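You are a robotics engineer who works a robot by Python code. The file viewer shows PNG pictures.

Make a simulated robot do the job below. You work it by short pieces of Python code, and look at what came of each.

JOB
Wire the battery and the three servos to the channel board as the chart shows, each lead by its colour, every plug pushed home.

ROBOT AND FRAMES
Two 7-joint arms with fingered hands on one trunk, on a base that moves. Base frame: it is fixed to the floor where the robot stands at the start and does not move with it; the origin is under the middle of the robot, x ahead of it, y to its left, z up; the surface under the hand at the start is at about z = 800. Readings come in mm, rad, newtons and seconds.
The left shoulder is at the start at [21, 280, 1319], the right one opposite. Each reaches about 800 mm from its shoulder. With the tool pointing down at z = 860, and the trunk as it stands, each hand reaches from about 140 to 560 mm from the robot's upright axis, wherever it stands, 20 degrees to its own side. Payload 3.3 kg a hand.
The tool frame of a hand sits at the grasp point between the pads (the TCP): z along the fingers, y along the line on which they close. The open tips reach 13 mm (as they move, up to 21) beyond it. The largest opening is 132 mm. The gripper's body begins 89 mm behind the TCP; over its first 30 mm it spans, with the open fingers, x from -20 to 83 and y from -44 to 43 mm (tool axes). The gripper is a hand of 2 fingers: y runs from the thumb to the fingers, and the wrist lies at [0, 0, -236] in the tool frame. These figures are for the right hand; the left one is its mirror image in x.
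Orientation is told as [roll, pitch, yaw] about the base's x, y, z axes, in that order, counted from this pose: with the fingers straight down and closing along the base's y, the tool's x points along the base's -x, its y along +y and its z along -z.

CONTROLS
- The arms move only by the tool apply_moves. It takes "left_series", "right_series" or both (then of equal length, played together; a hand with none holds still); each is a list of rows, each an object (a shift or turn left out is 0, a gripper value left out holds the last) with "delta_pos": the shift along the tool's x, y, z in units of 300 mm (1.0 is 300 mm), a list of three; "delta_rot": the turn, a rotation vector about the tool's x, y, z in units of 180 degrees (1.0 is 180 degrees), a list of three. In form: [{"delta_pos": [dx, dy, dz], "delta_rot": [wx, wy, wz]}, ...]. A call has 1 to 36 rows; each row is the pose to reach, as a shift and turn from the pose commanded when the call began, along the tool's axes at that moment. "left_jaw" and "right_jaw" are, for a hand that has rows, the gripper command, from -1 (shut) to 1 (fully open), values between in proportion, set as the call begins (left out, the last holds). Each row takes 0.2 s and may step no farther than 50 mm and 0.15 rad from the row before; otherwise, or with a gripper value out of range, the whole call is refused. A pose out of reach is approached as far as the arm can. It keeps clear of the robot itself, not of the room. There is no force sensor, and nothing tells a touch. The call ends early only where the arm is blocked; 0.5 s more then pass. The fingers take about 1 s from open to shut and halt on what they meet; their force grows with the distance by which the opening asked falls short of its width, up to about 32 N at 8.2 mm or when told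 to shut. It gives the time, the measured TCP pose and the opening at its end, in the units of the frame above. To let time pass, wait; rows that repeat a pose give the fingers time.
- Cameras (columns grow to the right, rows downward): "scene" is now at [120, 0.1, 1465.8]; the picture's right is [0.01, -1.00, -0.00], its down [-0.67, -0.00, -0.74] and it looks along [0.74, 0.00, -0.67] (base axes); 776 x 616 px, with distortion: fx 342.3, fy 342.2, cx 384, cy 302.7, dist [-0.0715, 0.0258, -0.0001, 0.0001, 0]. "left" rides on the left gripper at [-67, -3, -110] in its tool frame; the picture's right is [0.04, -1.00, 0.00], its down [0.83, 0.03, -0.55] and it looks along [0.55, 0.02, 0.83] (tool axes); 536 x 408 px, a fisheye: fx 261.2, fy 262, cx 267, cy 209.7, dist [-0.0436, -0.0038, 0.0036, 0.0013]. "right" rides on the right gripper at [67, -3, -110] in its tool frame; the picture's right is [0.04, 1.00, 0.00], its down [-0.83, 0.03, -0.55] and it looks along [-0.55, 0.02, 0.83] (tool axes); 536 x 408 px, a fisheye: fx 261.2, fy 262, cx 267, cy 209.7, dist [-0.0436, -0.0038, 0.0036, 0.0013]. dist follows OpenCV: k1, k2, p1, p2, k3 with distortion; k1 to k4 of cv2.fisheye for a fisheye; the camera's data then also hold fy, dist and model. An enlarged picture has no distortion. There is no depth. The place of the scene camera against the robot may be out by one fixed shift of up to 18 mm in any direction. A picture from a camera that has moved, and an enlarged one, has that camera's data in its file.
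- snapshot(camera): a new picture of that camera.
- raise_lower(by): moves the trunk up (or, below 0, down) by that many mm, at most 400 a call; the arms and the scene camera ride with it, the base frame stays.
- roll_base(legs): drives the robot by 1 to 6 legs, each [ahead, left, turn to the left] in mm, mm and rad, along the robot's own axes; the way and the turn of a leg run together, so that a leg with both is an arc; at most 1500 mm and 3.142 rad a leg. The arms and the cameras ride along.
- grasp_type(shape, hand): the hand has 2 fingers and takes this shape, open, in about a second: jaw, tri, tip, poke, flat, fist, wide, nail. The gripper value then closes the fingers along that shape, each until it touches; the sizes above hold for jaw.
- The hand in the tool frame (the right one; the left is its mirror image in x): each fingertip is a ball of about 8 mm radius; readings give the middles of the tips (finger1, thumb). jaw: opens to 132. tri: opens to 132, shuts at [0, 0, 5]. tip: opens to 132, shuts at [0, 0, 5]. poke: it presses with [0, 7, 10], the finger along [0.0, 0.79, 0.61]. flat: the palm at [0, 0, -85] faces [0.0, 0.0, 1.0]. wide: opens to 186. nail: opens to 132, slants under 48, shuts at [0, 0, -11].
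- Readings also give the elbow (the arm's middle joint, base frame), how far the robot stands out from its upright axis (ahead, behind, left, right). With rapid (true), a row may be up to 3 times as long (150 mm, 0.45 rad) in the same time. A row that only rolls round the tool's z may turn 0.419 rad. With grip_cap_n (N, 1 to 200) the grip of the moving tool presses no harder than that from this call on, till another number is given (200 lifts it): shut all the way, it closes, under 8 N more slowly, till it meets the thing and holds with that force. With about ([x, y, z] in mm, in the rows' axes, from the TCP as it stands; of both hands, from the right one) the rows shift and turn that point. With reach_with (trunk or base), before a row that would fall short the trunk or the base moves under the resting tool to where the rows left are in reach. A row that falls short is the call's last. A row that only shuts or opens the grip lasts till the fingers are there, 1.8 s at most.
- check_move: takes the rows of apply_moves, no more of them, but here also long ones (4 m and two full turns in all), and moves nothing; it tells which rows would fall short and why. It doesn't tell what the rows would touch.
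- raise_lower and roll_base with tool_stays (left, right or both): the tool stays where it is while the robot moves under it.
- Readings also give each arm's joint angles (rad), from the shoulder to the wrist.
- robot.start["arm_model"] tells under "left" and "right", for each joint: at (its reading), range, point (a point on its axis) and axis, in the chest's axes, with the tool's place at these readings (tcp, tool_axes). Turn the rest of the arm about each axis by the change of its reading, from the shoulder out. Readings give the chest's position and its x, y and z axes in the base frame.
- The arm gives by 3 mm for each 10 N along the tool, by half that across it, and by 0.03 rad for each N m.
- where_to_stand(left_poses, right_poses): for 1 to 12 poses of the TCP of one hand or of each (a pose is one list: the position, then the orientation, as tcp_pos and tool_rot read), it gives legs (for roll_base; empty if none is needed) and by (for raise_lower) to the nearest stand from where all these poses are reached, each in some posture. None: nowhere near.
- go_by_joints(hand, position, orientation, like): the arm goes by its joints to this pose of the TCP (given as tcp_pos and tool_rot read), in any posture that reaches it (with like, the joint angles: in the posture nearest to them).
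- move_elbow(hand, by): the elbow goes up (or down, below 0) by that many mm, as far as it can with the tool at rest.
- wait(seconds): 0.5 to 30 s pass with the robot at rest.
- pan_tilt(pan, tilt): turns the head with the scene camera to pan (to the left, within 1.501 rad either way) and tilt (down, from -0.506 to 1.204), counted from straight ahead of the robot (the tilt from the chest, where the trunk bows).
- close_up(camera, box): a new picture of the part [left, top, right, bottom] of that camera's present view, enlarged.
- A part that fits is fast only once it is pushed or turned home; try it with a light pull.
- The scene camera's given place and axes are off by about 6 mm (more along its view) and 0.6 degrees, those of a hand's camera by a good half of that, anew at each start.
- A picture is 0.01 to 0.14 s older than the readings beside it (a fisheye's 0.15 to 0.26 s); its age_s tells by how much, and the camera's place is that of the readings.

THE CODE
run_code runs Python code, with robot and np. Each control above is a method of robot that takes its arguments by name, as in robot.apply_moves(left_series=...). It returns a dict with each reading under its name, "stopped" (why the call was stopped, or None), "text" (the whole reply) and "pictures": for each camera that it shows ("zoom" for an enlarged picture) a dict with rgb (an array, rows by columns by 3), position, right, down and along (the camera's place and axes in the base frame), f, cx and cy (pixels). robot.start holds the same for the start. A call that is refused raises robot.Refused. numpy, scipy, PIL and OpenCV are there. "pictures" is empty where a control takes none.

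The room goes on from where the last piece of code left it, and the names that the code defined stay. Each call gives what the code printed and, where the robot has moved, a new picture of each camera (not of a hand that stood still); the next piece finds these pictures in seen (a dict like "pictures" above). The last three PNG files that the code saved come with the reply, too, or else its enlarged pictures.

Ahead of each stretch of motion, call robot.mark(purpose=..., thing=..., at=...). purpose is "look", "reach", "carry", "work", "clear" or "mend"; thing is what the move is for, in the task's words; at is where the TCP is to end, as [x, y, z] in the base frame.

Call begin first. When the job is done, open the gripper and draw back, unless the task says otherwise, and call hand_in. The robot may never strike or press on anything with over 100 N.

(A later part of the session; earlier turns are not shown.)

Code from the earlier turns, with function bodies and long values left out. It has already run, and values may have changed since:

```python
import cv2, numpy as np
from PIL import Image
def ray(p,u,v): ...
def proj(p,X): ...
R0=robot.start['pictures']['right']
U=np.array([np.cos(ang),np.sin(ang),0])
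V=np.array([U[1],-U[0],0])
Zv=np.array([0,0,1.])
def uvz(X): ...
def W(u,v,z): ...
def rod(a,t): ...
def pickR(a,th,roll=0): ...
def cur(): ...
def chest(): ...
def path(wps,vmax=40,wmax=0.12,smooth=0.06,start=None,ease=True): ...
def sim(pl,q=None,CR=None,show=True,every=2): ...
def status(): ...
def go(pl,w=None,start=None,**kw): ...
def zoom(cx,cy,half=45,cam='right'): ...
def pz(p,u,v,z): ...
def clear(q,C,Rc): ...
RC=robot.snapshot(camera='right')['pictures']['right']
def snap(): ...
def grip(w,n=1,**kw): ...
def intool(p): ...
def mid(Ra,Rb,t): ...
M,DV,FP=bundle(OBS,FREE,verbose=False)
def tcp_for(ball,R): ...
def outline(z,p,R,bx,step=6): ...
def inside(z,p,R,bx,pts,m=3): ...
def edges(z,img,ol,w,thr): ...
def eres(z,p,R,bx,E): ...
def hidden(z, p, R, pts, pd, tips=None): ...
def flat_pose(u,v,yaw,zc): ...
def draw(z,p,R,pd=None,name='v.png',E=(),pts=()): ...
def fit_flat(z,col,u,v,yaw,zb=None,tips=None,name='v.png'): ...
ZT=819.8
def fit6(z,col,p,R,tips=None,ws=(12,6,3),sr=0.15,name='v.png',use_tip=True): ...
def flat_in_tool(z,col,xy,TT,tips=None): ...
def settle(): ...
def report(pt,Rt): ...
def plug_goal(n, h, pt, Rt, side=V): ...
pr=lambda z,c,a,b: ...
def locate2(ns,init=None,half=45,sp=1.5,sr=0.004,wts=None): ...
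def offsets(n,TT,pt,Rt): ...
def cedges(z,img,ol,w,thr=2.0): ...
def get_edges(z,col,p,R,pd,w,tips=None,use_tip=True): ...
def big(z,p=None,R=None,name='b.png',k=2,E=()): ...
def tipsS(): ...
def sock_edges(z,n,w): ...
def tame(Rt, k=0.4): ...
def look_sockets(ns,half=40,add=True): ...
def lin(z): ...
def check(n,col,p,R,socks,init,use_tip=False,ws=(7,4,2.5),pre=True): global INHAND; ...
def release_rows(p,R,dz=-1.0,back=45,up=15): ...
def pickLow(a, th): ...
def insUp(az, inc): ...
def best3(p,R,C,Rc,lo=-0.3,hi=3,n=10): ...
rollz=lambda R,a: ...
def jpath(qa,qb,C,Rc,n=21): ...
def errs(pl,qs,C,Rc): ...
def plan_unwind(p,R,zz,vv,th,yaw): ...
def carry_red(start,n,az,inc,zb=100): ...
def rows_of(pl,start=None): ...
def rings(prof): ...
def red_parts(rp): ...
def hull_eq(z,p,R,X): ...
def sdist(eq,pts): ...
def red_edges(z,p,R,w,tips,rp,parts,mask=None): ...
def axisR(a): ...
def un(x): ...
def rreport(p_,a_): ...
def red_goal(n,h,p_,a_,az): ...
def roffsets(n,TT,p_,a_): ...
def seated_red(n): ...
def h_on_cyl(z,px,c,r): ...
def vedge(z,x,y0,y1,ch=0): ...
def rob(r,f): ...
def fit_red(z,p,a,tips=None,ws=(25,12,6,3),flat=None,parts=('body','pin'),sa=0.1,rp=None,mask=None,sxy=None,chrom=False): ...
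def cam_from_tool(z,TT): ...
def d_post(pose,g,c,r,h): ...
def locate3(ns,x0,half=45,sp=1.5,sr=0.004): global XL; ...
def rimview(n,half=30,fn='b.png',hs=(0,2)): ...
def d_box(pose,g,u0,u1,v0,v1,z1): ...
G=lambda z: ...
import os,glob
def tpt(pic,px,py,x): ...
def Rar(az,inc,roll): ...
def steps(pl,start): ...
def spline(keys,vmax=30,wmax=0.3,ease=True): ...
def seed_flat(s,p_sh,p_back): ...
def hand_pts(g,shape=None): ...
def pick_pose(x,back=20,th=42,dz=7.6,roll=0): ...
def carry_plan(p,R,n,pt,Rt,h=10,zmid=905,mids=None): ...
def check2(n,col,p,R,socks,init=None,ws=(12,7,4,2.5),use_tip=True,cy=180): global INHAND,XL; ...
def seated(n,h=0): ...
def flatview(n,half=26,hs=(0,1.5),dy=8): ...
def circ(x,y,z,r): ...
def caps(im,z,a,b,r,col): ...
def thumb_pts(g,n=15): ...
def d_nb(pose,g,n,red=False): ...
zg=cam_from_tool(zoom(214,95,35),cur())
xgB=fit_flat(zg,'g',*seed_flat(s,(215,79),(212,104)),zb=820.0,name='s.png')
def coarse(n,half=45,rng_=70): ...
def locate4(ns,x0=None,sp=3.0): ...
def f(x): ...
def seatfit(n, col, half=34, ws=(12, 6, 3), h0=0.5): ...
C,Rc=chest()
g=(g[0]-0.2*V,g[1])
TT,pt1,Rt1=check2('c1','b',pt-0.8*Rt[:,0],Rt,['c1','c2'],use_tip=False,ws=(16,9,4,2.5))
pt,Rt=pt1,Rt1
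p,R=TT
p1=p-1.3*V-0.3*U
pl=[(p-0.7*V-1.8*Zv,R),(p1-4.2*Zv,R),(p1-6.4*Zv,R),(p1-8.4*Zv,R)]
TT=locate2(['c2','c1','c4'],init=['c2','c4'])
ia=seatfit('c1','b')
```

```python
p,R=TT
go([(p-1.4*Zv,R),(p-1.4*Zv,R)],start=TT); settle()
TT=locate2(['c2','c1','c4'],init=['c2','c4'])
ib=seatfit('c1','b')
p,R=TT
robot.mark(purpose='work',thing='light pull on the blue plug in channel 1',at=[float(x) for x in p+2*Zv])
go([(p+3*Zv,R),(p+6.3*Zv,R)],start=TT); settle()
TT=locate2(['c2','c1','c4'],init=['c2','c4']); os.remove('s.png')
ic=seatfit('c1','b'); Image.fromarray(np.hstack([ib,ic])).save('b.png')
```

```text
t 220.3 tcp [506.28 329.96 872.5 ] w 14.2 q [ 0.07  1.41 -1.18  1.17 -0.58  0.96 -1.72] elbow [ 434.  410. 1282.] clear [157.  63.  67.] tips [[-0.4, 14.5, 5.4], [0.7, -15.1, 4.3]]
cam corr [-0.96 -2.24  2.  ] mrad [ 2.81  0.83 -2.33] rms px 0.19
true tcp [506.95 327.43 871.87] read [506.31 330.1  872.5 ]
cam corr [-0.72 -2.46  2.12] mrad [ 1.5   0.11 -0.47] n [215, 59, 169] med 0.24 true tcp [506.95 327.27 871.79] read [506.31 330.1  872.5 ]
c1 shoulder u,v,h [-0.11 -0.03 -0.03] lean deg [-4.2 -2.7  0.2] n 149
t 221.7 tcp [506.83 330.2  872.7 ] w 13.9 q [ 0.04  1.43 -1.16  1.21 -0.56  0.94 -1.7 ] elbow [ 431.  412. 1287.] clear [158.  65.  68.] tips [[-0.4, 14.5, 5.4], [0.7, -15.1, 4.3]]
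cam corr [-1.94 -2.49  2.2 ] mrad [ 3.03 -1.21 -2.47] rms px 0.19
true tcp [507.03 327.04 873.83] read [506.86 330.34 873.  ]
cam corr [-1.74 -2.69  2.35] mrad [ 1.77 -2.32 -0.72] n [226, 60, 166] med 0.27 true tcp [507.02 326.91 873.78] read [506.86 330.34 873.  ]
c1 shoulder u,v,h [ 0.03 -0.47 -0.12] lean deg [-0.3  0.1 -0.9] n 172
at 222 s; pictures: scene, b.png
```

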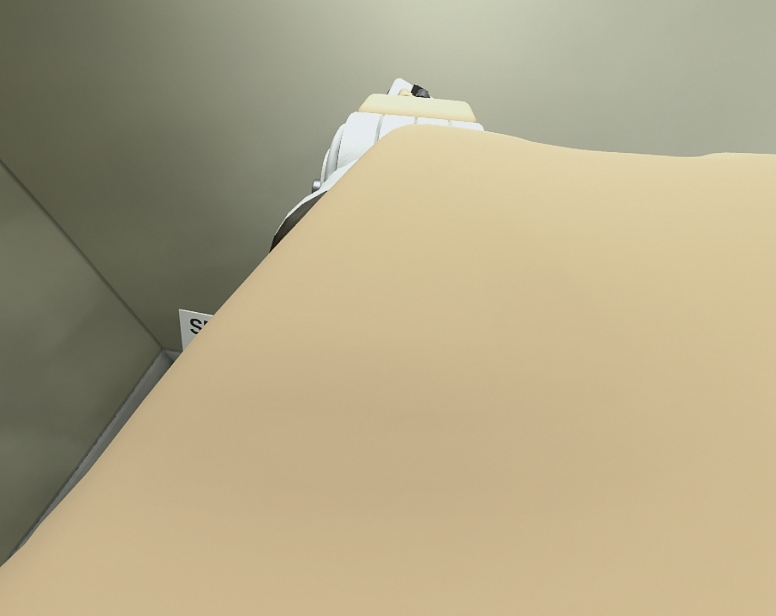

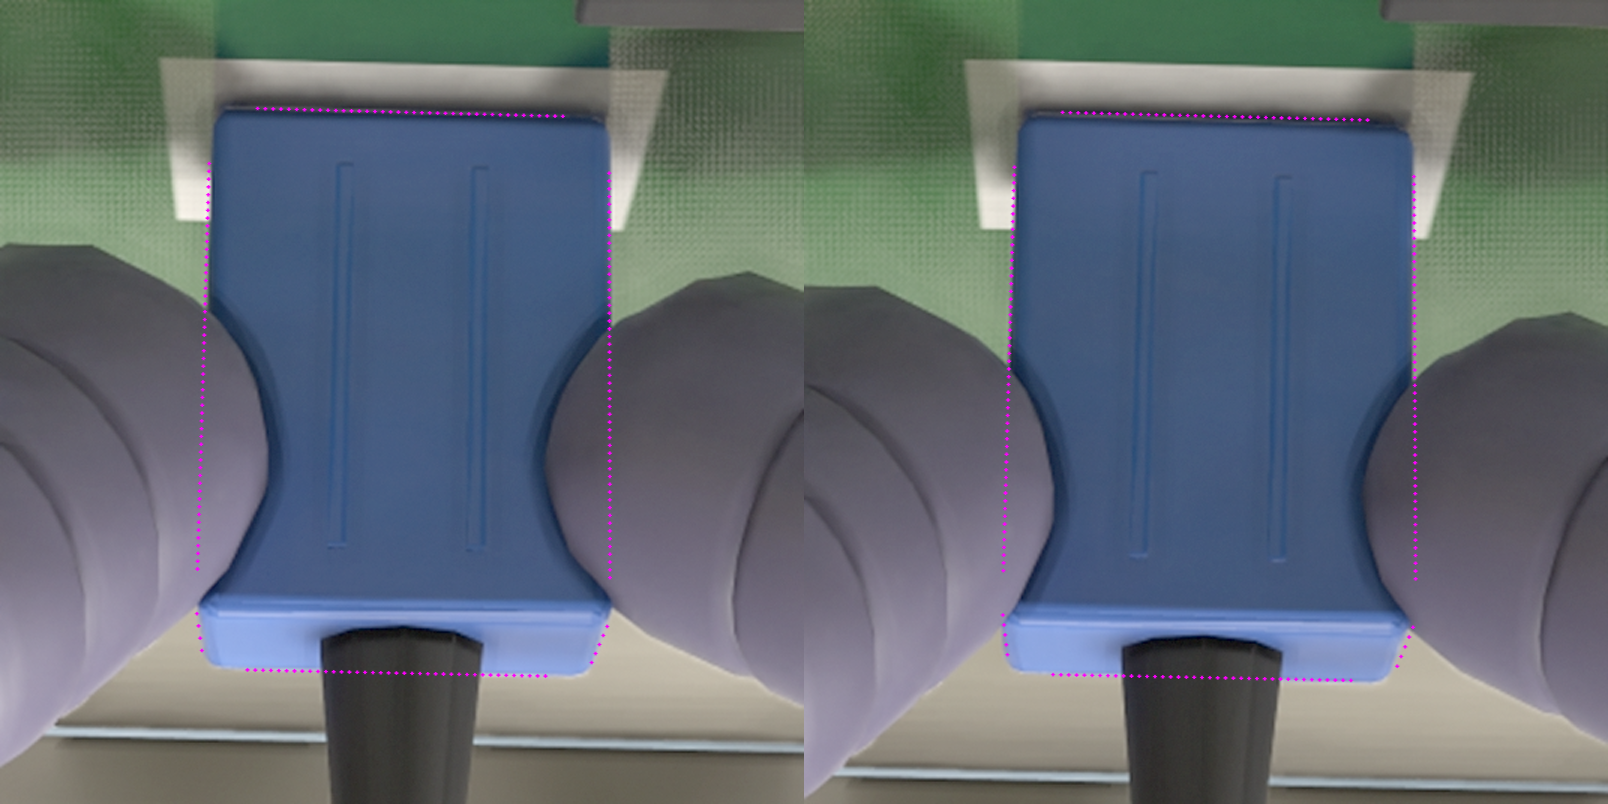

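```python
print('table edge',pz(zg,80,0,ZT),pz(zg,8,534,ZT),xgB)
def tp(px,py,x):
    o,d=ray(intool(RC),px,py); return (o+d*(x-o[0])/d[0]).round(1)
z1=intool(zoom(140,240,50)); Image.fromarray(np.hstack([cv2.resize(G(z1),(804,804)),cv2.resize(R0['rgb'],(1056,804))])).save('b.png')
for nm,px,py,x in [('g38 tip',193,186,0),('dip',167,193,9),('pip',113,237,11),('g24 tip',221,187,0),('dip',192,192.5,9),('pip',129,230,11),('g15 dip',208,193,9),('pip',140,229,11)]: print(nm,tp(px,py,x))
```

```text
table edge [167.2  604.71 819.8 ] [247.26 604.92 819.8 ] [204.29 571.39   3.14 820.55]
g38 tip [  0.  -39.5   6.7]
dip [  9.  -45.1 -16.3]
pip [ 11.  -55.2 -50.6]
g24 tip [  0.  -24.2   6.3]
dip [  9.  -33.4 -15.5]
pip [ 11.  -50.3 -46.1]
g15 dip [  9.  -26.2 -15.6]
pip [ 11.  -46.  -45.1]
at 222 s; pictures: b.png
```

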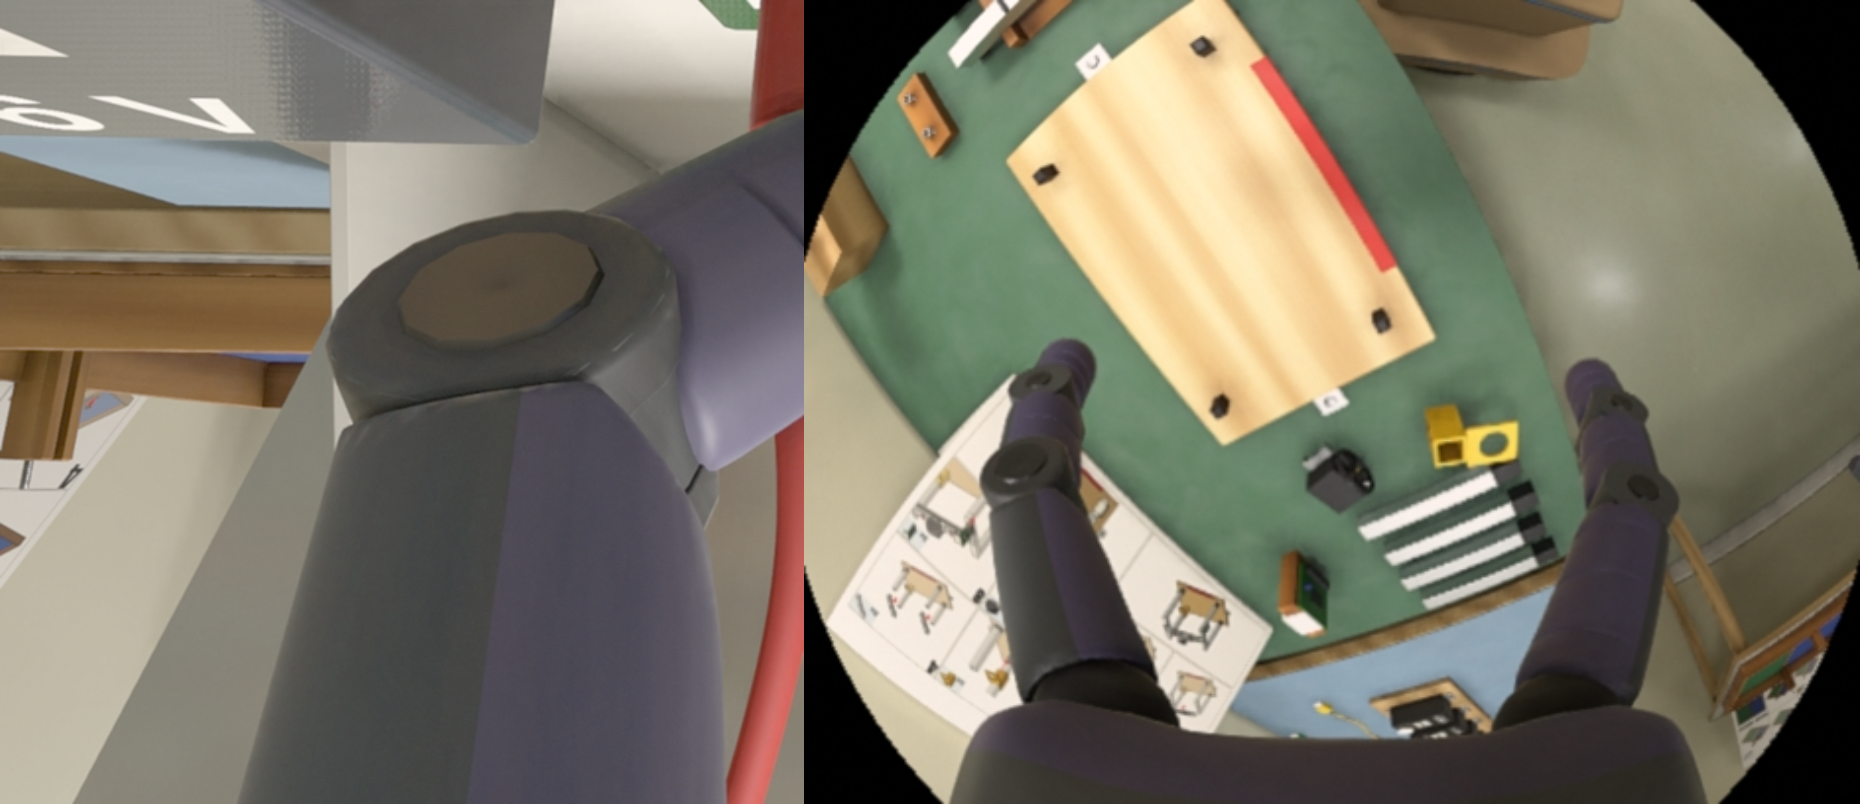

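```python
WALL=605
def pipy(g): return np.interp(g,[8,15,24,39.5,75],[42,46,50.3,55.2,57.5])
def hand_pts(g,shape=None):
    S=[]
    for s in (1,-1):
        dy=np.interp(g,[8,15.3,24,39.5,75],[20,25.8,33.4,45.1,66])+(4 if s>0 else 0)
        ch=np.array([[0,s*g,5],[0,s*dy,-15.4 if s<0 else -10],[0,s*pipy(g),-47],[0,s*29,-86]])
        for i,r in enumerate((8.5,9.5,11)):
            for k in np.linspace(0,1,8): S.append(np.r_[ch[i]*(1-k)+ch[i+1]*k,r])
    for y in (-24,0,24):
        for z_ in (-104,-125): S.append([0,y,z_,22])
    S+= [[66,-3,-110,20],[0,0,-160,36]]
    return np.array(S,float)
def d_wall(pose,g):
    S=hand_pts(g); X=uvz(pose[0]+S[:,:3]@pose[1].T); return round(float((WALL-X[:,1]-S[:,3]).min()),1)
def sweep_pose(x,psi,g,th=44,back=20,side=20.1,dz=9.3):
    ps=np.radians(psi); a=-np.cos(ps)*U+np.sin(ps)*V; R=pickR(a,th)
    a0=np.cos(x[2])*U+np.sin(x[2])*V; thumb=W(x[0],x[1],x[3]+dz)-back*a0+side*V
    return tcp_for(thumb+R[:,1]*g,R),R
xg=xgB.copy(); xg[3]=820.1
gs=sweep_pose(xg,11,56); print(uvz(gs[0]),d_wall(gs,56),d_wall(gs,20),best3(*gs,C,Rc,-1.5,1.5))
p,R=TT; INHAND=None
rel=[(p-0.3*Zv,R),(p-0.3*Zv,R),(p-R[:,2]*2+3*V,R),(p-R[:,2]*11+7*V,R),(p-R[:,2]*22+18*V,R)]
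pre=(gs[0]+26*Zv-5*V,gs[1])
wps=[(W(470,415,897),mid(R,gs[1],0.38)),(W(330,495,885),mid(R,gs[1],0.85)),(pre[0]+8*Zv+22*U-8*V,gs[1]),pre]
pl=path(wps,vmax=36,wmax=0.13,start=rel[-1],smooth=0.05)
qs=sim(rel+pl,every=3); print(len(pl),errs(rel+pl,qs,C,Rc).max(),steps(pl,rel[-1]),[d_wall(x,56) for x in pl])
print(robot.check_move(right_series=rows_of(rel+pl+[gs],TT))['text'])
```

```text
[217.14 535.72 832.87] 5.1 17.2 (0.72, array([ 0.17,  1.2 , -1.84,  0.89, -0.75,  0.22, -0.22]))
0 True [507. 327. 873.] [ 0.07  1.42 -1.16  1.2  -0.58  0.93 -1.7 ] [157.  63.  66.] elb [ 433.  412. 1282.]
3 True [507. 341. 882.] [ 0.12  1.42 -1.2   1.14 -0.65  0.98 -1.76] [158.  49.  74.] elb [ 435.  412. 1284.]
6 True [501. 369. 891.] [ 0.03  1.49 -1.13  1.17 -0.64  0.94 -1.66] [165.  35.  93.] elb [ 431.  416. 1302.]
9 True [482. 397. 895.] [-0.11  1.66 -1.09  1.44 -0.45  0.66 -1.2 ] [177.  55. 127.] elb [ 431.  421. 1351.]
12 True [451. 426. 895.] [-0.1   1.72 -1.09  1.57 -0.57  0.39 -0.92] [181.  73. 148.] elb [ 432.  420. 1367.]
15 True [395. 458. 891.] [-0.12  1.69 -1.09  1.58 -0.72  0.18 -0.66] [179.  76. 142.] elb [ 432.  420. 1359.]
18 True [337. 490. 885.] [-0.13  1.57 -1.06  1.45 -0.95  0.03 -0.46] [172.  74. 128.] elb [ 428.  420. 1323.]
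21 True [249. 520. 868.] [-0.19  1.38 -1.13  1.17 -0.99 -0.02 -0.36] [152.  54. 100.] elb [ 414.  411. 1271.]
23 True [217. 531. 859.] [-0.23  1.31 -1.16  1.03 -0.94  0.01 -0.38] [145.  44.  89.] elb [ 405.  405. 1252.]
19 1.3256134120503948 (np.float64(34.25014766929009), np.float64(0.12449894118994478)) [98.8, 95.3, 90.5, 86.8, 84.1, 82.2, 80.7, 79.2, 77.9, 76.8, 76.0, 75.2, 68.2, 55.7, 43.4, 32.0, 21.0, 13.4, 10.1]
every row is in reach
right fingertips at the last pose, as now bent (base frame): [[1261.0, -217.0, 829.0], [1282.0, -239.0, 829.0]]
at 222 s; pictures: scene
```

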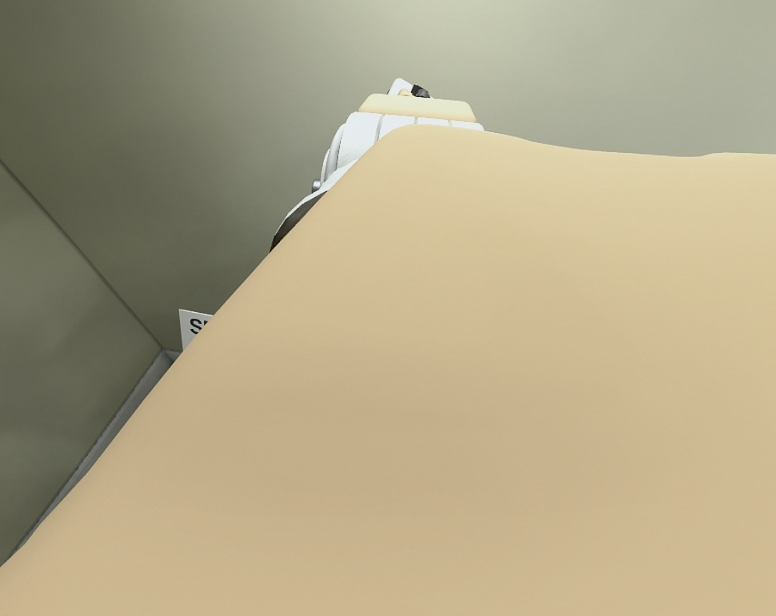

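```python
part1=rel+path([(W(492,392,895),mid(R,gs[1],0.2))],vmax=30,wmax=0.125,start=rel[-1],ease=False)
print(steps(part1,TT),min(clear(q,C,Rc)[1] for q in sim(part1,show=False)))
robot.mark(purpose='clear',thing='blue plug in channel 1',at=[float(x) for x in part1[-1][0]])
go(part1,w=24,start=TT)
robot.mark(purpose='reach',thing='green plug by the wall',at=[float(x) for x in gs[0]])
wps=[(W(330,495,885),mid(R,gs[1],0.85)),(pre[0]+8*Zv+22*U-8*V,gs[1]),pre]
pl=path(wps,vmax=36,wmax=0.13,smooth=0.05)
r=go(pl,w=95); print(r['stopped']); settle()
T_=cur(); s=cam_from_tool(snap(),T_)
Image.fromarray(s['rgb']).resize((1072,816)).save('f.png')
px=proj(s,W(216,571,825))[0]; zg=cam_from_tool(zoom(px[0]-12,px[1],55),T_)
tipsW=[(T_[0]+T_[1]@b_,r_+1) for b_,r_ in tipsS()]
xg2=fit_flat(zg,'g',*xg[:3],zb=820.1,tips=tipsW); print([uvz(x[0]) for x in tipsW])
```

```text
(np.float64(20.217796903607653), np.float64(0.098684541938)) 30.40011813912588
t 225.0 tcp [492.23 393.81 893.4 ] w 23.1 q [-0.04  1.64 -1.16  1.38 -0.44  0.74 -1.29] elbow [ 428.  419. 1346.] clear [176.  45. 121.] tips [[0.5, 20.2, 5.6], [-0.1, -21.4, 5.8]]
t 229.3 tcp [219.22 532.38 860.3 ] w 93.7 q [-0.19  1.33 -1.25  1.07 -0.89  0.03 -0.34] elbow [ 411.  405. 1256.] clear [147.  44.  91.] tips [[0.7, 56.0, 4.9], [0.1, -55.8, 5.2]]
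None
flat plug [206.25 572.41] yaw 179.9 bottom 820.47 n 119 41 med 0.18
[array([204.82, 477.98, 856.99]), array([226.16, 587.73, 856.55])]
at 230 s; pictures: scene, right, f.png, v.png
```

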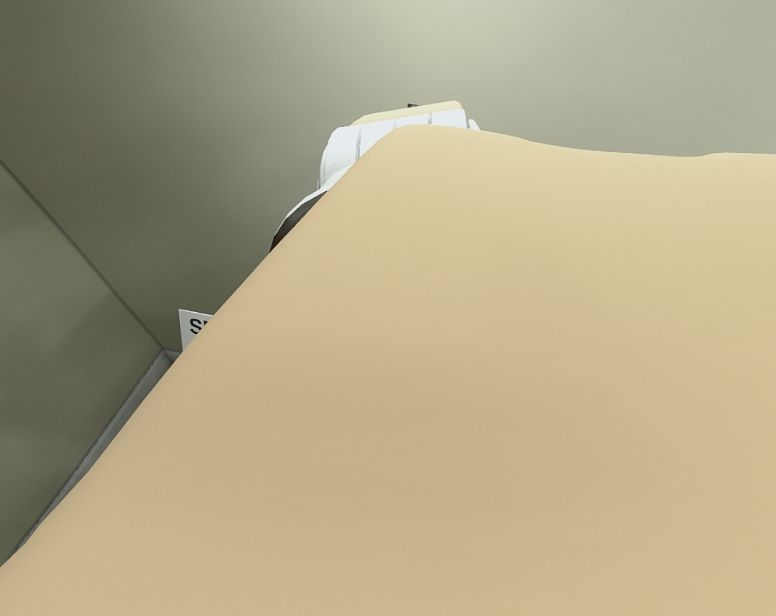

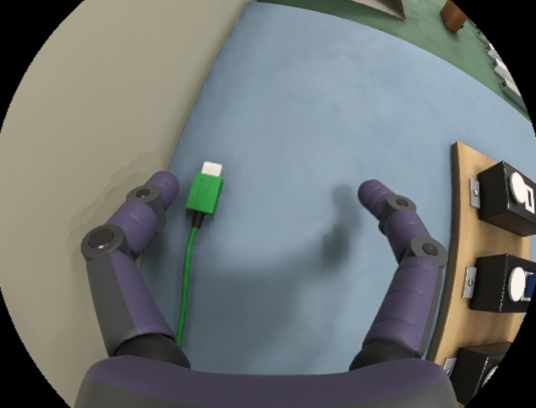

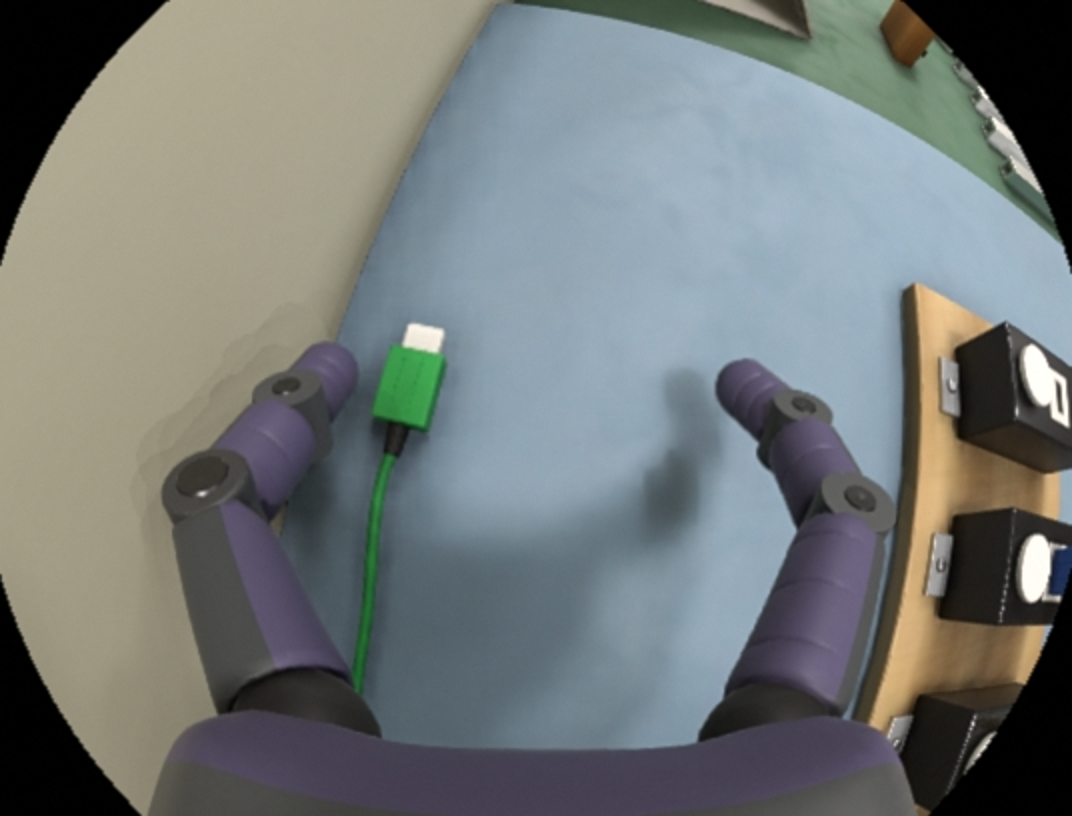

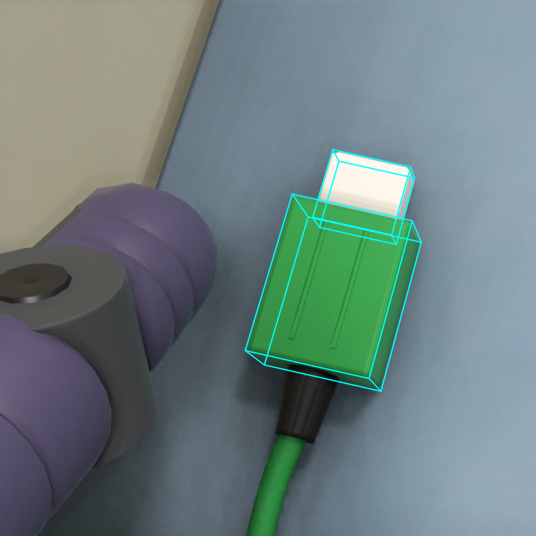

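```python
print('edge',pz(zg,223,0,xg2[3]),pz(zg,158,188,xg2[3]))
gs=sweep_pose(xg2,11,56,side=19.8,dz=9.3); print(uvz(gs[0]),d_wall(gs,56))
pl=path([(gs[0]+13*Zv,gs[1]),gs],vmax=9,smooth=0.08)
r=go(pl); print(r['stopped']); settle()
T_=cur(); tipsW=[(T_[0]+T_[1]@b_,r_+1) for b_,r_ in tipsS()]; print([uvz(x[0]) for x in tipsW])
s=cam_from_tool(snap(),T_); px=proj(s,W(216,571,825))[0]; zg=cam_from_tool(zoom(px[0]-12,px[1],55),T_)
xg3=fit_flat(zg,'g',*xg2[:3],zb=xg2[3],tips=tipsW)
```

```text
edge [173.88 604.82 820.47] [207.12 605.24 820.47]
[219.1  536.5  833.24] 4.3
t 231.3 tcp [217.39 536.67 833.4 ] w 93.6 q [-0.11  1.19 -1.29  0.8  -0.93  0.07 -0.46] elbow [ 410.  388. 1214.] clear [125.  38.  64.] tips [[0.7, 56.0, 4.9], [0.1, -55.8, 5.2]]
None
[array([203.02, 482.35, 830.03]), array([224.67, 592.03, 829.59])]
flat plug [205.21 572.1 ] yaw 179.7 bottom 820.45 n 141 47 med 0.19
at 232 s; pictures: scene, right, v.png
```

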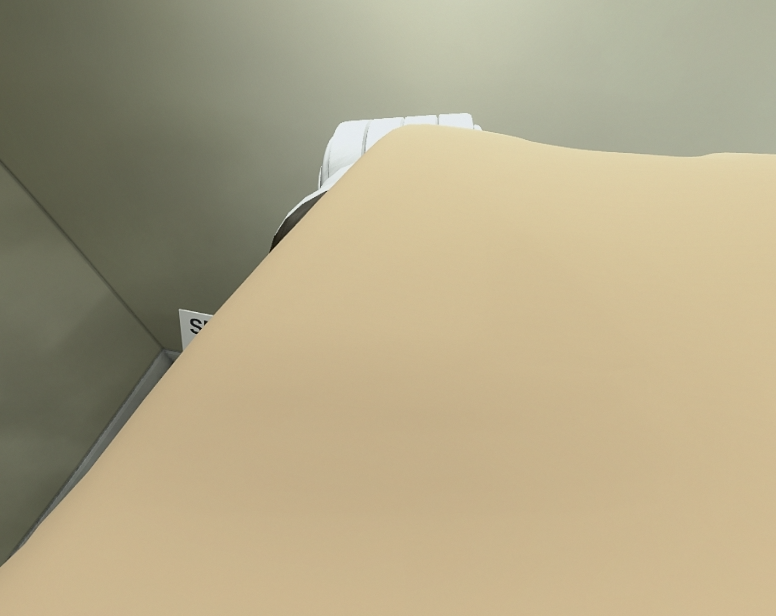

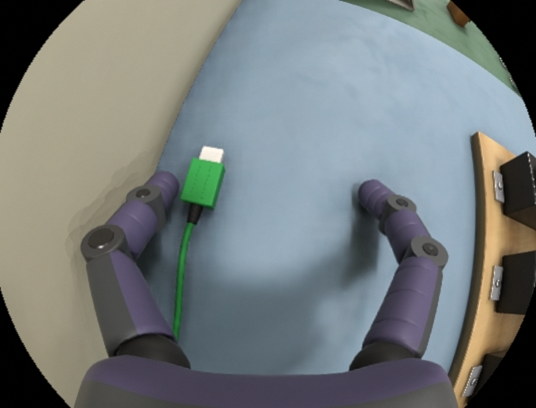

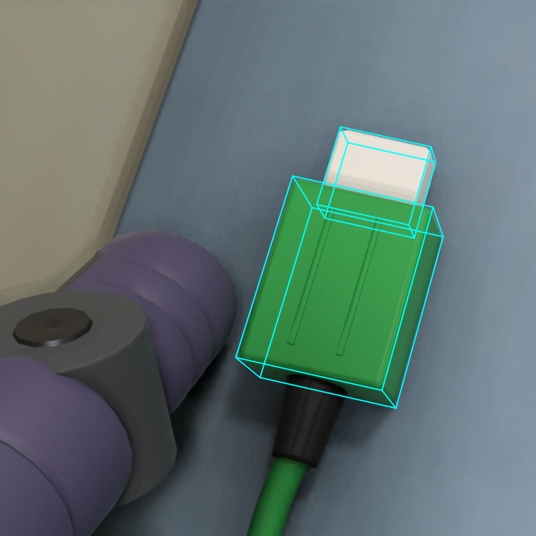

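```python
robot.mark(purpose='work',thing='slide the green plug away from the wall',at=[float(x) for x in gs[0]])
grip(30,n=6,grip_cap_n=6); settle(); status()
T_=cur(); s=cam_from_tool(snap(),T_)
Image.fromarray(G(zoom(266,190,60))).save('b.png')
```

```text
t 233.7 tcp [218.73 535.52 833.6 ] w 28.0 q [-0.11  1.19 -1.28  0.81 -0.93  0.06 -0.46] elbow [ 407.  388. 1218.] clear [124.  39.  64.] tips [[0.1, 17.2, 3.8], [-0.2, -23.1, 4.7]]
t 234.2 tcp [218.93 535.4  833.8 ] w 30.2 q [-0.11  1.19 -1.28  0.81 -0.93  0.06 -0.46] elbow [ 409.  389. 1218.] clear [124.  39.  64.] tips [[0.6, 22.9, 5.0], [0.4, -23.1, 4.4]]
at 234 s; pictures: scene, right, b.png
```

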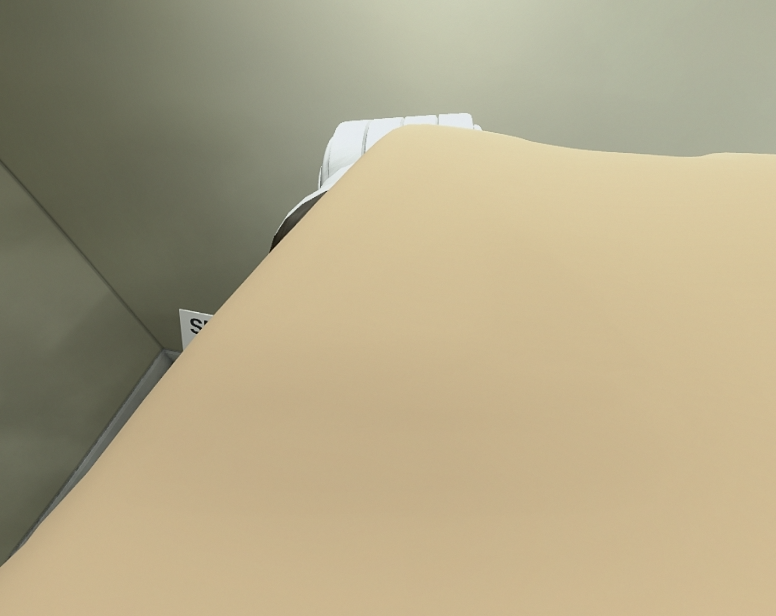

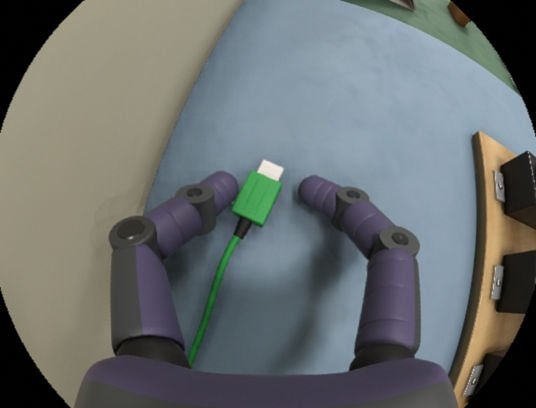

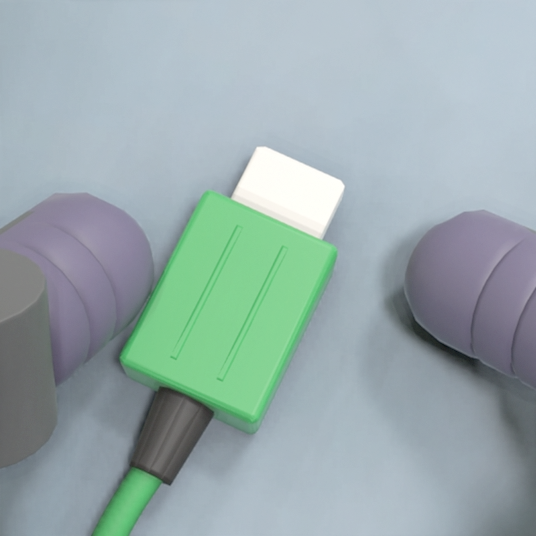

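```python
tipsW=[(T_[0]+T_[1]@b_,r_+1) for b_,r_ in tipsS()]
zg=cam_from_tool(zoom(262,190,48),T_); xg4=fit_flat(zg,'g',*seed_flat(s,(267,177),(250,216)),zb=820.45,tips=tipsW)
a0=np.cos(xg4[2])*U+np.sin(xg4[2])*V; ctr=W(xg4[0],xg4[1],xg4[3])-17*a0; print(uvz(ctr),[uvz(x[0]) for x in tipsW])
C,Rc=chest()
for psi in (4,0,-3):
  for th in (44,48):
    ps=np.radians(psi); R=pickR(-np.cos(ps)*U+np.sin(ps)*V,th); g=(tcp_for(ctr+7.2*Zv-3*V,R),R)
    pl=path([g],vmax=5,wmax=0.06); qs=sim(pl,show=False)
    print(psi,th,d_wall(g,22),errs(pl,qs,C,Rc).max().round(1),qs[-1],np.round(clear(qs[-1],C,Rc)),robot.check_move(right_series=rows_of(pl))['text'][:40])
```

```text
flat plug [207.91 538.36] yaw -167.1 bottom 819.37 n 153 61 med 0.66
[224.48 542.14 819.37] [array([210.9 , 513.66, 830.28]), array([220.33, 558.69, 830.82])]
4 44 8.2 0.1 [ 0.1   0.97 -1.67  0.3  -0.97  0.48 -0.49] [85. 26. 61.] every row is in reach
right fingertips a
4 48 8.1 0.1 [-0.05  1.13 -1.31  0.57 -0.96  0.27 -0.52] [113.  25.  66.] every row is in reach
right fingertips a
0 44 5.5 0.1 [ 0.13  0.95 -1.99  0.28 -0.79  0.75 -0.22] [82. 14. 61.] every row is in reach
right fingertips a
0 48 5.5 0.1 [ 0.05  1.02 -1.58  0.32 -0.93  0.53 -0.48] [93. 14. 66.] every row is in reach
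right fingertips a
-3 44 3.6 0.1 [ 0.12  0.93 -2.15  0.26 -0.62  0.9  -0.02] [81.  5. 61.] every row is in reach
right fingertips a
-3 48 3.8 0.1 [ 0.07  0.99 -1.82  0.29 -0.81  0.72 -0.29] [90.  5. 66.] every row is in reach
right fingertips a
at 234 s; pictures: scene, v.png
```

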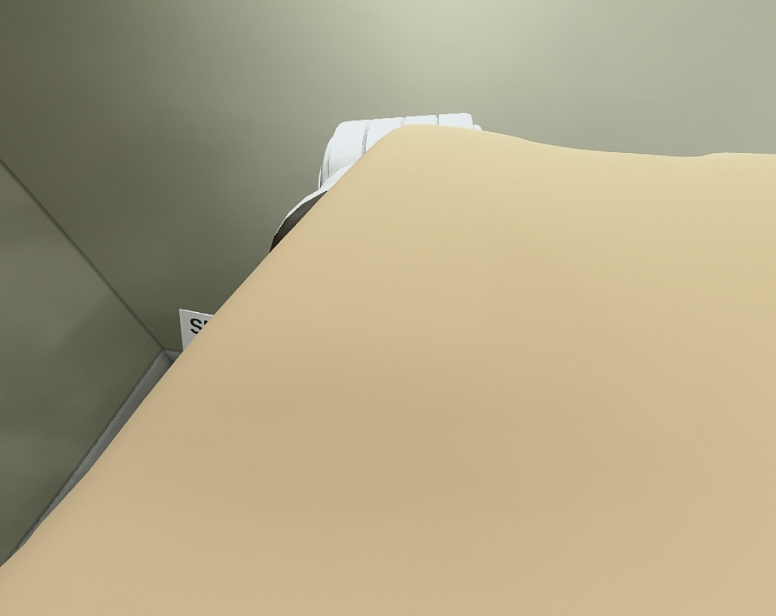

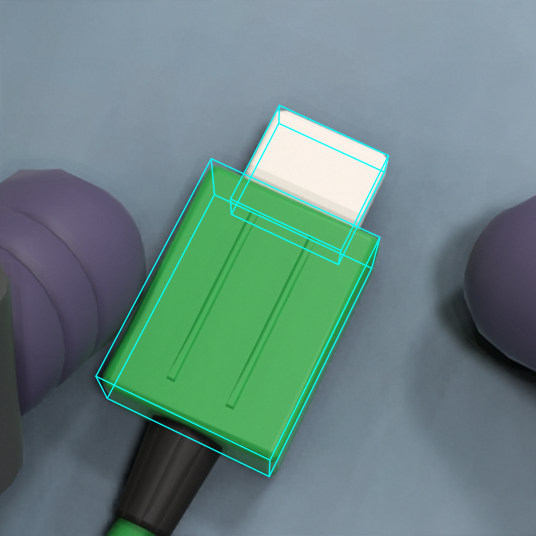

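```python
ps=np.radians(1); R=pickR(-np.cos(ps)*U+np.sin(ps)*V,44)
ctr=W(xg4[0],xg4[1],820.45)-17.5*a0
g=(tcp_for(ctr+7.0*Zv-3*V,R),R); T_=cur()
pl=path([(0.5*(g[0]+T_[0])+1.8*Zv,mid(T_[1],R,0.7)),(g[0]+2.5*Zv,R),g],vmax=3,wmax=0.06,smooth=0.05,ease=False)
print(len(pl),[d_wall(x,22.5) for x in pl]); c=robot.check_move(right_series=rows_of(pl)); assert 'every row' in c['text'],c['text']
robot.mark(purpose='reach',thing='green plug',at=[float(x) for x in g[0]])
r=go(pl,w=27); print(r['stopped'])
grip(0,n=7,grip_cap_n=10); settle(); status()
T_=cur(); zg=zoom(266,185,48)
Image.fromarray(G(zg)).resize((1072,1072)).save('b.png')
```

```text
5 [13.5, 10.4, 8.1, 6.2, 5.8]
t 235.4 tcp [226.51 540.8  833.4 ] w 25.5 q [ 0.12  0.96 -1.89  0.29 -0.85  0.67 -0.32] elbow [ 425.  348. 1164.] clear [83. 17. 63.] tips [[-0.1, 21.0, 4.8], [-0.3, -20.4, 5.3]]
None
t 237.0 tcp [227.64 539.99 832.6 ] w 15.5 q [ 0.12  0.96 -1.92  0.29 -0.84  0.69 -0.3 ] elbow [ 426.  350. 1160.] clear [83. 16. 63.] tips [[0.6, 15.7, 5.2], [-0.1, -12.9, 3.6]]
t 237.5 tcp [227.69 539.9  832.6 ] w 15.4 q [ 0.12  0.96 -1.92  0.29 -0.84  0.69 -0.3 ] elbow [ 426.  350. 1160.] clear [83. 16. 63.] tips [[0.6, 15.7, 5.2], [-0.1, -12.9, 3.6]]
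at 238 s; pictures: scene, right, b.png
```

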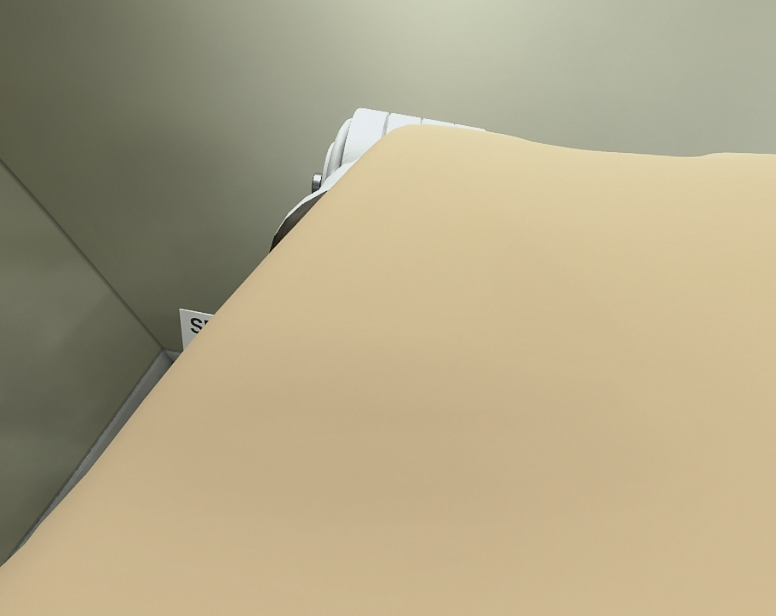

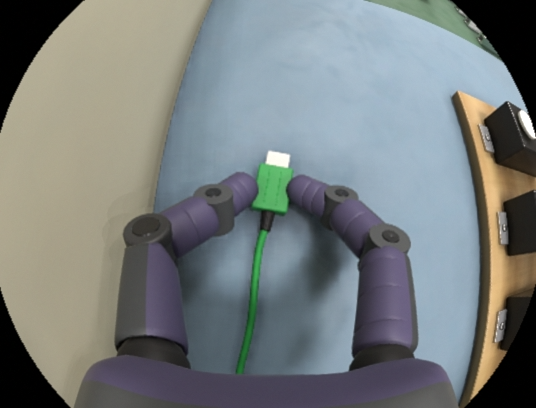

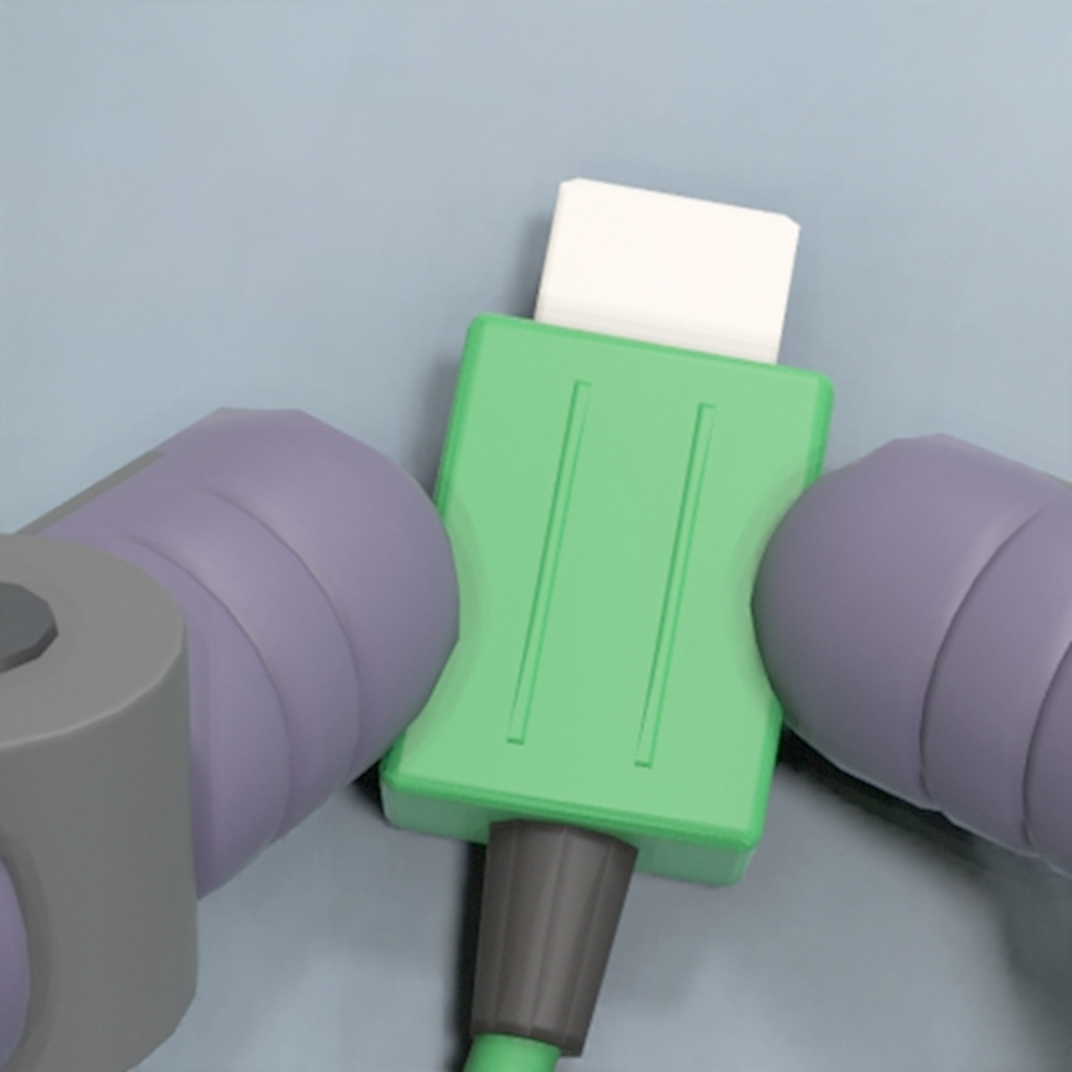

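```python
s=cam_from_tool(snap(),T_); tipsW=[(T_[0]+T_[1]@b_,r_+1) for b_,r_ in tipsS()]
xg5=fit_flat(cam_from_tool(zg,T_),'g',*seed_flat(s,(277.5,167.5),(269,210)),zb=820.0,tips=tipsW)
p,R=flat_pose(*xg5[:3],xg5[3]+5)
pt,Rt=fit6(intool(zg),'g',T_[1].T@(p-T_[0]),T_[1].T@R,tipsS(),ws=(9,5,2.5),sr=0.03); report(pt,Rt)
cm=g; p,R=cm
lift=[(p+d*Zv-e*V,R) for d,e in ((3,0),(9,1),(17,4),(25,9))]
robot.mark(purpose='carry',thing='green plug to the GRIP servo',at=[float(x) for x in plug_goal('gr',0,pt,Rt)[0]])
go(lift,start=cm)
zg=zoom(266,185,48)
pt1,Rt1=fit6(intool(zg),'g',pt,Rt,tipsS(),ws=(25,18,9,5,2.5),sr=0.1); report(pt1,Rt1)
pl=path(carry_plan(lift[-1][0],R,'gr',pt1,Rt1,h=12,mids=[(200,445,895)]),vmax=26,wmax=0.125,start=lift[-1])
qs=sim(pl,every=3); print(len(pl),errs(pl,qs,*chest()).max(),min(d_wall(x,16) for x in pl))
print([(uvz(x[0]+x[1]@(pt+9*Rt[:,0]))).round() for x in pl][::2])
Rt2=rod([0,1,0],np.radians(-4))@Rt1; print(np.degrees(np.arctan2(Rt2[0,0],Rt2[2,0])))
print(robot.check_move(right_series=rows_of(pl+[plug_goal('gr',-13,pt1,Rt1)],lift[-1]))['text'])
for sg_ in (0,4,-4): print(best3(*plug_goal('gr',-10,pt1,rod([0,1,0],np.radians(sg_))@Rt1),C,Rc,-2.5,0))
```

```text
flat plug [210.97 535.73] yaw -172.3 bottom 820.32 n 90 61 med 0.26
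fit6 n 101 61 med 0.2
ball in plug axes [-13.71   1.02   4.01] tilt 43.1 width axis in tool [ 0.11 -0.99  0.11]
t 239.3 tcp [228.16 530.19 855.  ] w 14.0 q [-0.    1.19 -1.38  0.67 -1.03  0.28 -0.44] elbow [ 423.  387. 1216.] clear [125.  24.  85.] tips [[-0.1, 16.4, 6.1], [-0.5, -13.8, 3.6]]
fit6 n 107 61 med 0.13
ball in plug axes [-14.26   1.1    4.8 ] tilt 44.4 width axis in tool [ 0.1  -0.99  0.09]
0 True [228. 528. 857.] [-0.05  1.25 -1.33  0.8  -1.    0.24 -0.41] [136.  29.  89.] elb [ 416.  397. 1233.]
3 True [220. 504. 868.] [-0.42  1.52 -1.28  1.32 -0.46  0.22 -0.34] [169.  49. 111.] elb [ 407.  420. 1310.]
6 True [211. 478. 880.] [-0.62  1.6  -1.46  1.46  0.15  0.23 -0.49] [174.  58. 131.] elb [ 409.  422. 1334.]
9 True [202. 451. 892.] [-0.76  1.52 -1.62  1.37  0.67  0.33 -0.68] [172.  55. 147.] elb [ 387.  421. 1322.]
12 True [190. 413. 903.] [-0.9   1.35 -1.67  1.14  1.08  0.46 -0.81] [163.  54. 144.] elb [ 343.  413. 1296.]
15 True [177. 369. 915.] [-1.05  1.08 -1.53  0.71  1.39  0.7  -0.82] [150.  56. 129.] elb [ 274.  384. 1269.]
18 True [168. 331. 910.] [-1.1   0.85 -0.95  0.49  1.21  1.31 -1.1 ] [127.  60. 102.] elb [ 231.  347. 1242.]
19 True [167. 327. 907.] [-1.09  0.83 -0.93  0.48  1.17  1.36 -1.16] [124.  61.  98.] elb [ 230.  344. 1238.]
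20 0.12512345787399695 20.7
[array([202., 523., 849.]), array([198., 510., 853.]), array([194., 494., 858.]), array([190., 478., 863.]), array([187., 461., 868.]), array([184., 440., 873.]), array([179., 412., 879.]), array([173., 381., 885.]), array([168., 350., 891.]), array([165., 324., 884.])]
40.42084970099567
every row is in reach
right fingertips at the last pose, as now bent (base frame): [[1100.0, -82.0, 875.0], [1126.0, -66.0, 880.0]]
(0.19, array([-0.95,  0.7 , -0.82,  0.22,  1.01,  1.58, -1.25]))
(0.31, array([-0.84,  0.92, -0.84,  0.45, -0.6 ,  1.5 , -2.65]))
(0.16, array([-0.99,  0.7 , -0.91,  0.24,  1.26,  1.41, -1.05]))
at 239 s; pictures: scene, right, v.png
```

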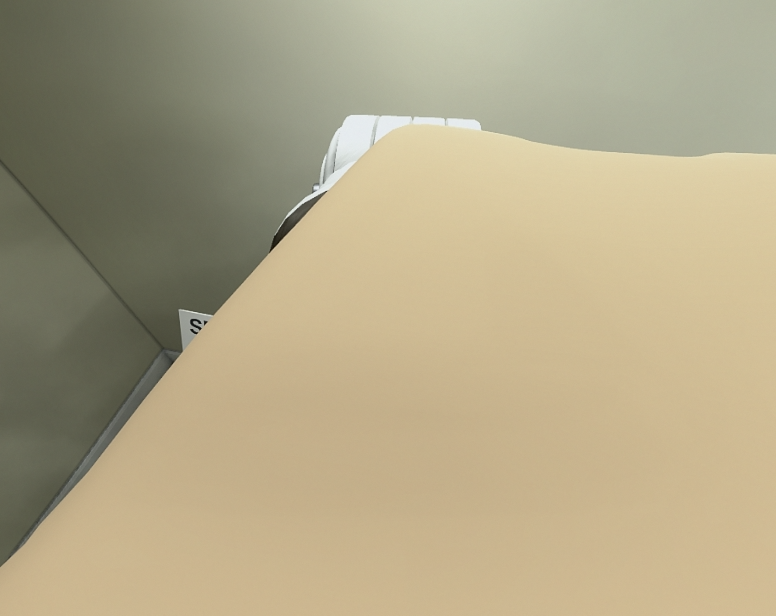

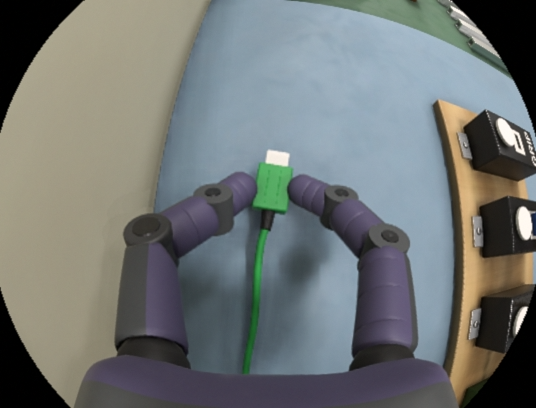

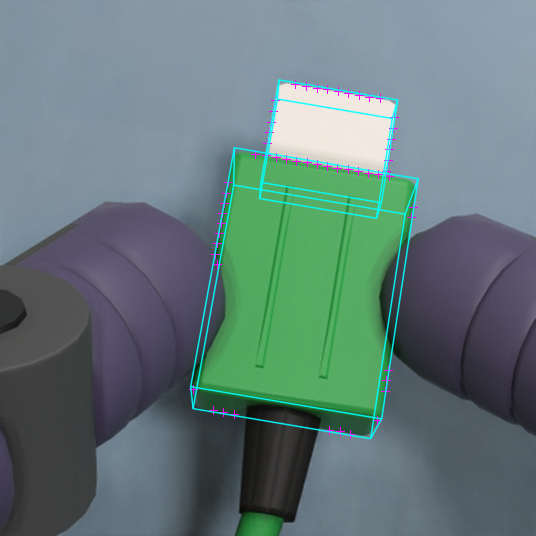

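```python
pt,Rt=pt1,Rt1
bc=np.array([0,0,5.])
for sg_ in (0,4,7):
    Q=rod([0,1,0],np.radians(sg_)); p2=bc+Q@(pt-bc); R2=Q@Rt
    gl=[plug_goal('gr',h,p2,R2) for h in (8,2,-5,-14)]
    print(np.degrees(np.arctan2(R2[0,0],R2[2,0])).round(1),robot.check_move(right_series=rows_of(pl+gl,lift[-1]))['text'][:300].split('\n')[0])
    for dzt,du in ((0,0),(-25,0),(0,-50),(-15,-50)):
        print('  ',dzt,du,best3(*gl[-1],C+dzt*Zv+du*U,Rc,-1.9,0))
```

```text
44.4 every row is in reach
   0 0 (0.21, array([-0.95,  0.71, -0.84,  0.25,  0.97,  1.55, -1.29]))
   -25 0 (0.16, array([-0.98,  0.69, -0.71,  0.2 ,  1.21,  1.67, -1.07]))
   0 -50 (0.22, array([-0.93,  0.92, -1.17,  0.53,  1.24,  1.2 , -1.03]))
   -15 -50 (0.18, array([-0.97,  1.01, -1.26,  0.66,  1.29,  1.08, -1.04]))
48.4 every row is in reach
   0 0 (0.33, array([-0.82,  0.9 , -0.86,  0.43, -0.58,  1.51, -2.64]))
   -25 0 (0.19, array([-0.96,  0.72, -0.74,  0.23,  0.97,  1.71, -1.27]))
   0 -50 (0.27, array([-0.88,  0.8 , -0.9 ,  0.33,  1.08,  1.55, -1.1 ]))
   -15 -50 (0.23, array([-0.92,  0.8 , -0.85,  0.34,  1.22,  1.58, -0.96]))
51.4 every row is in reach
   0 0 (0.33, array([-0.82,  0.87, -0.94,  0.37, -0.18,  1.59, -2.29]))
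   -25 0 (0.29, array([-0.86,  0.95, -0.88,  0.48, -0.63,  1.56, -2.69]))
   0 -50 (0.37, array([-0.78,  1.02, -0.83,  0.6 , -0.66,  1.45, -2.6 ]))
   -15 -50 (0.29, array([-0.85,  1.05, -0.73,  0.66, -0.79,  1.42, -2.71]))
at 239 s; pictures: scene
```

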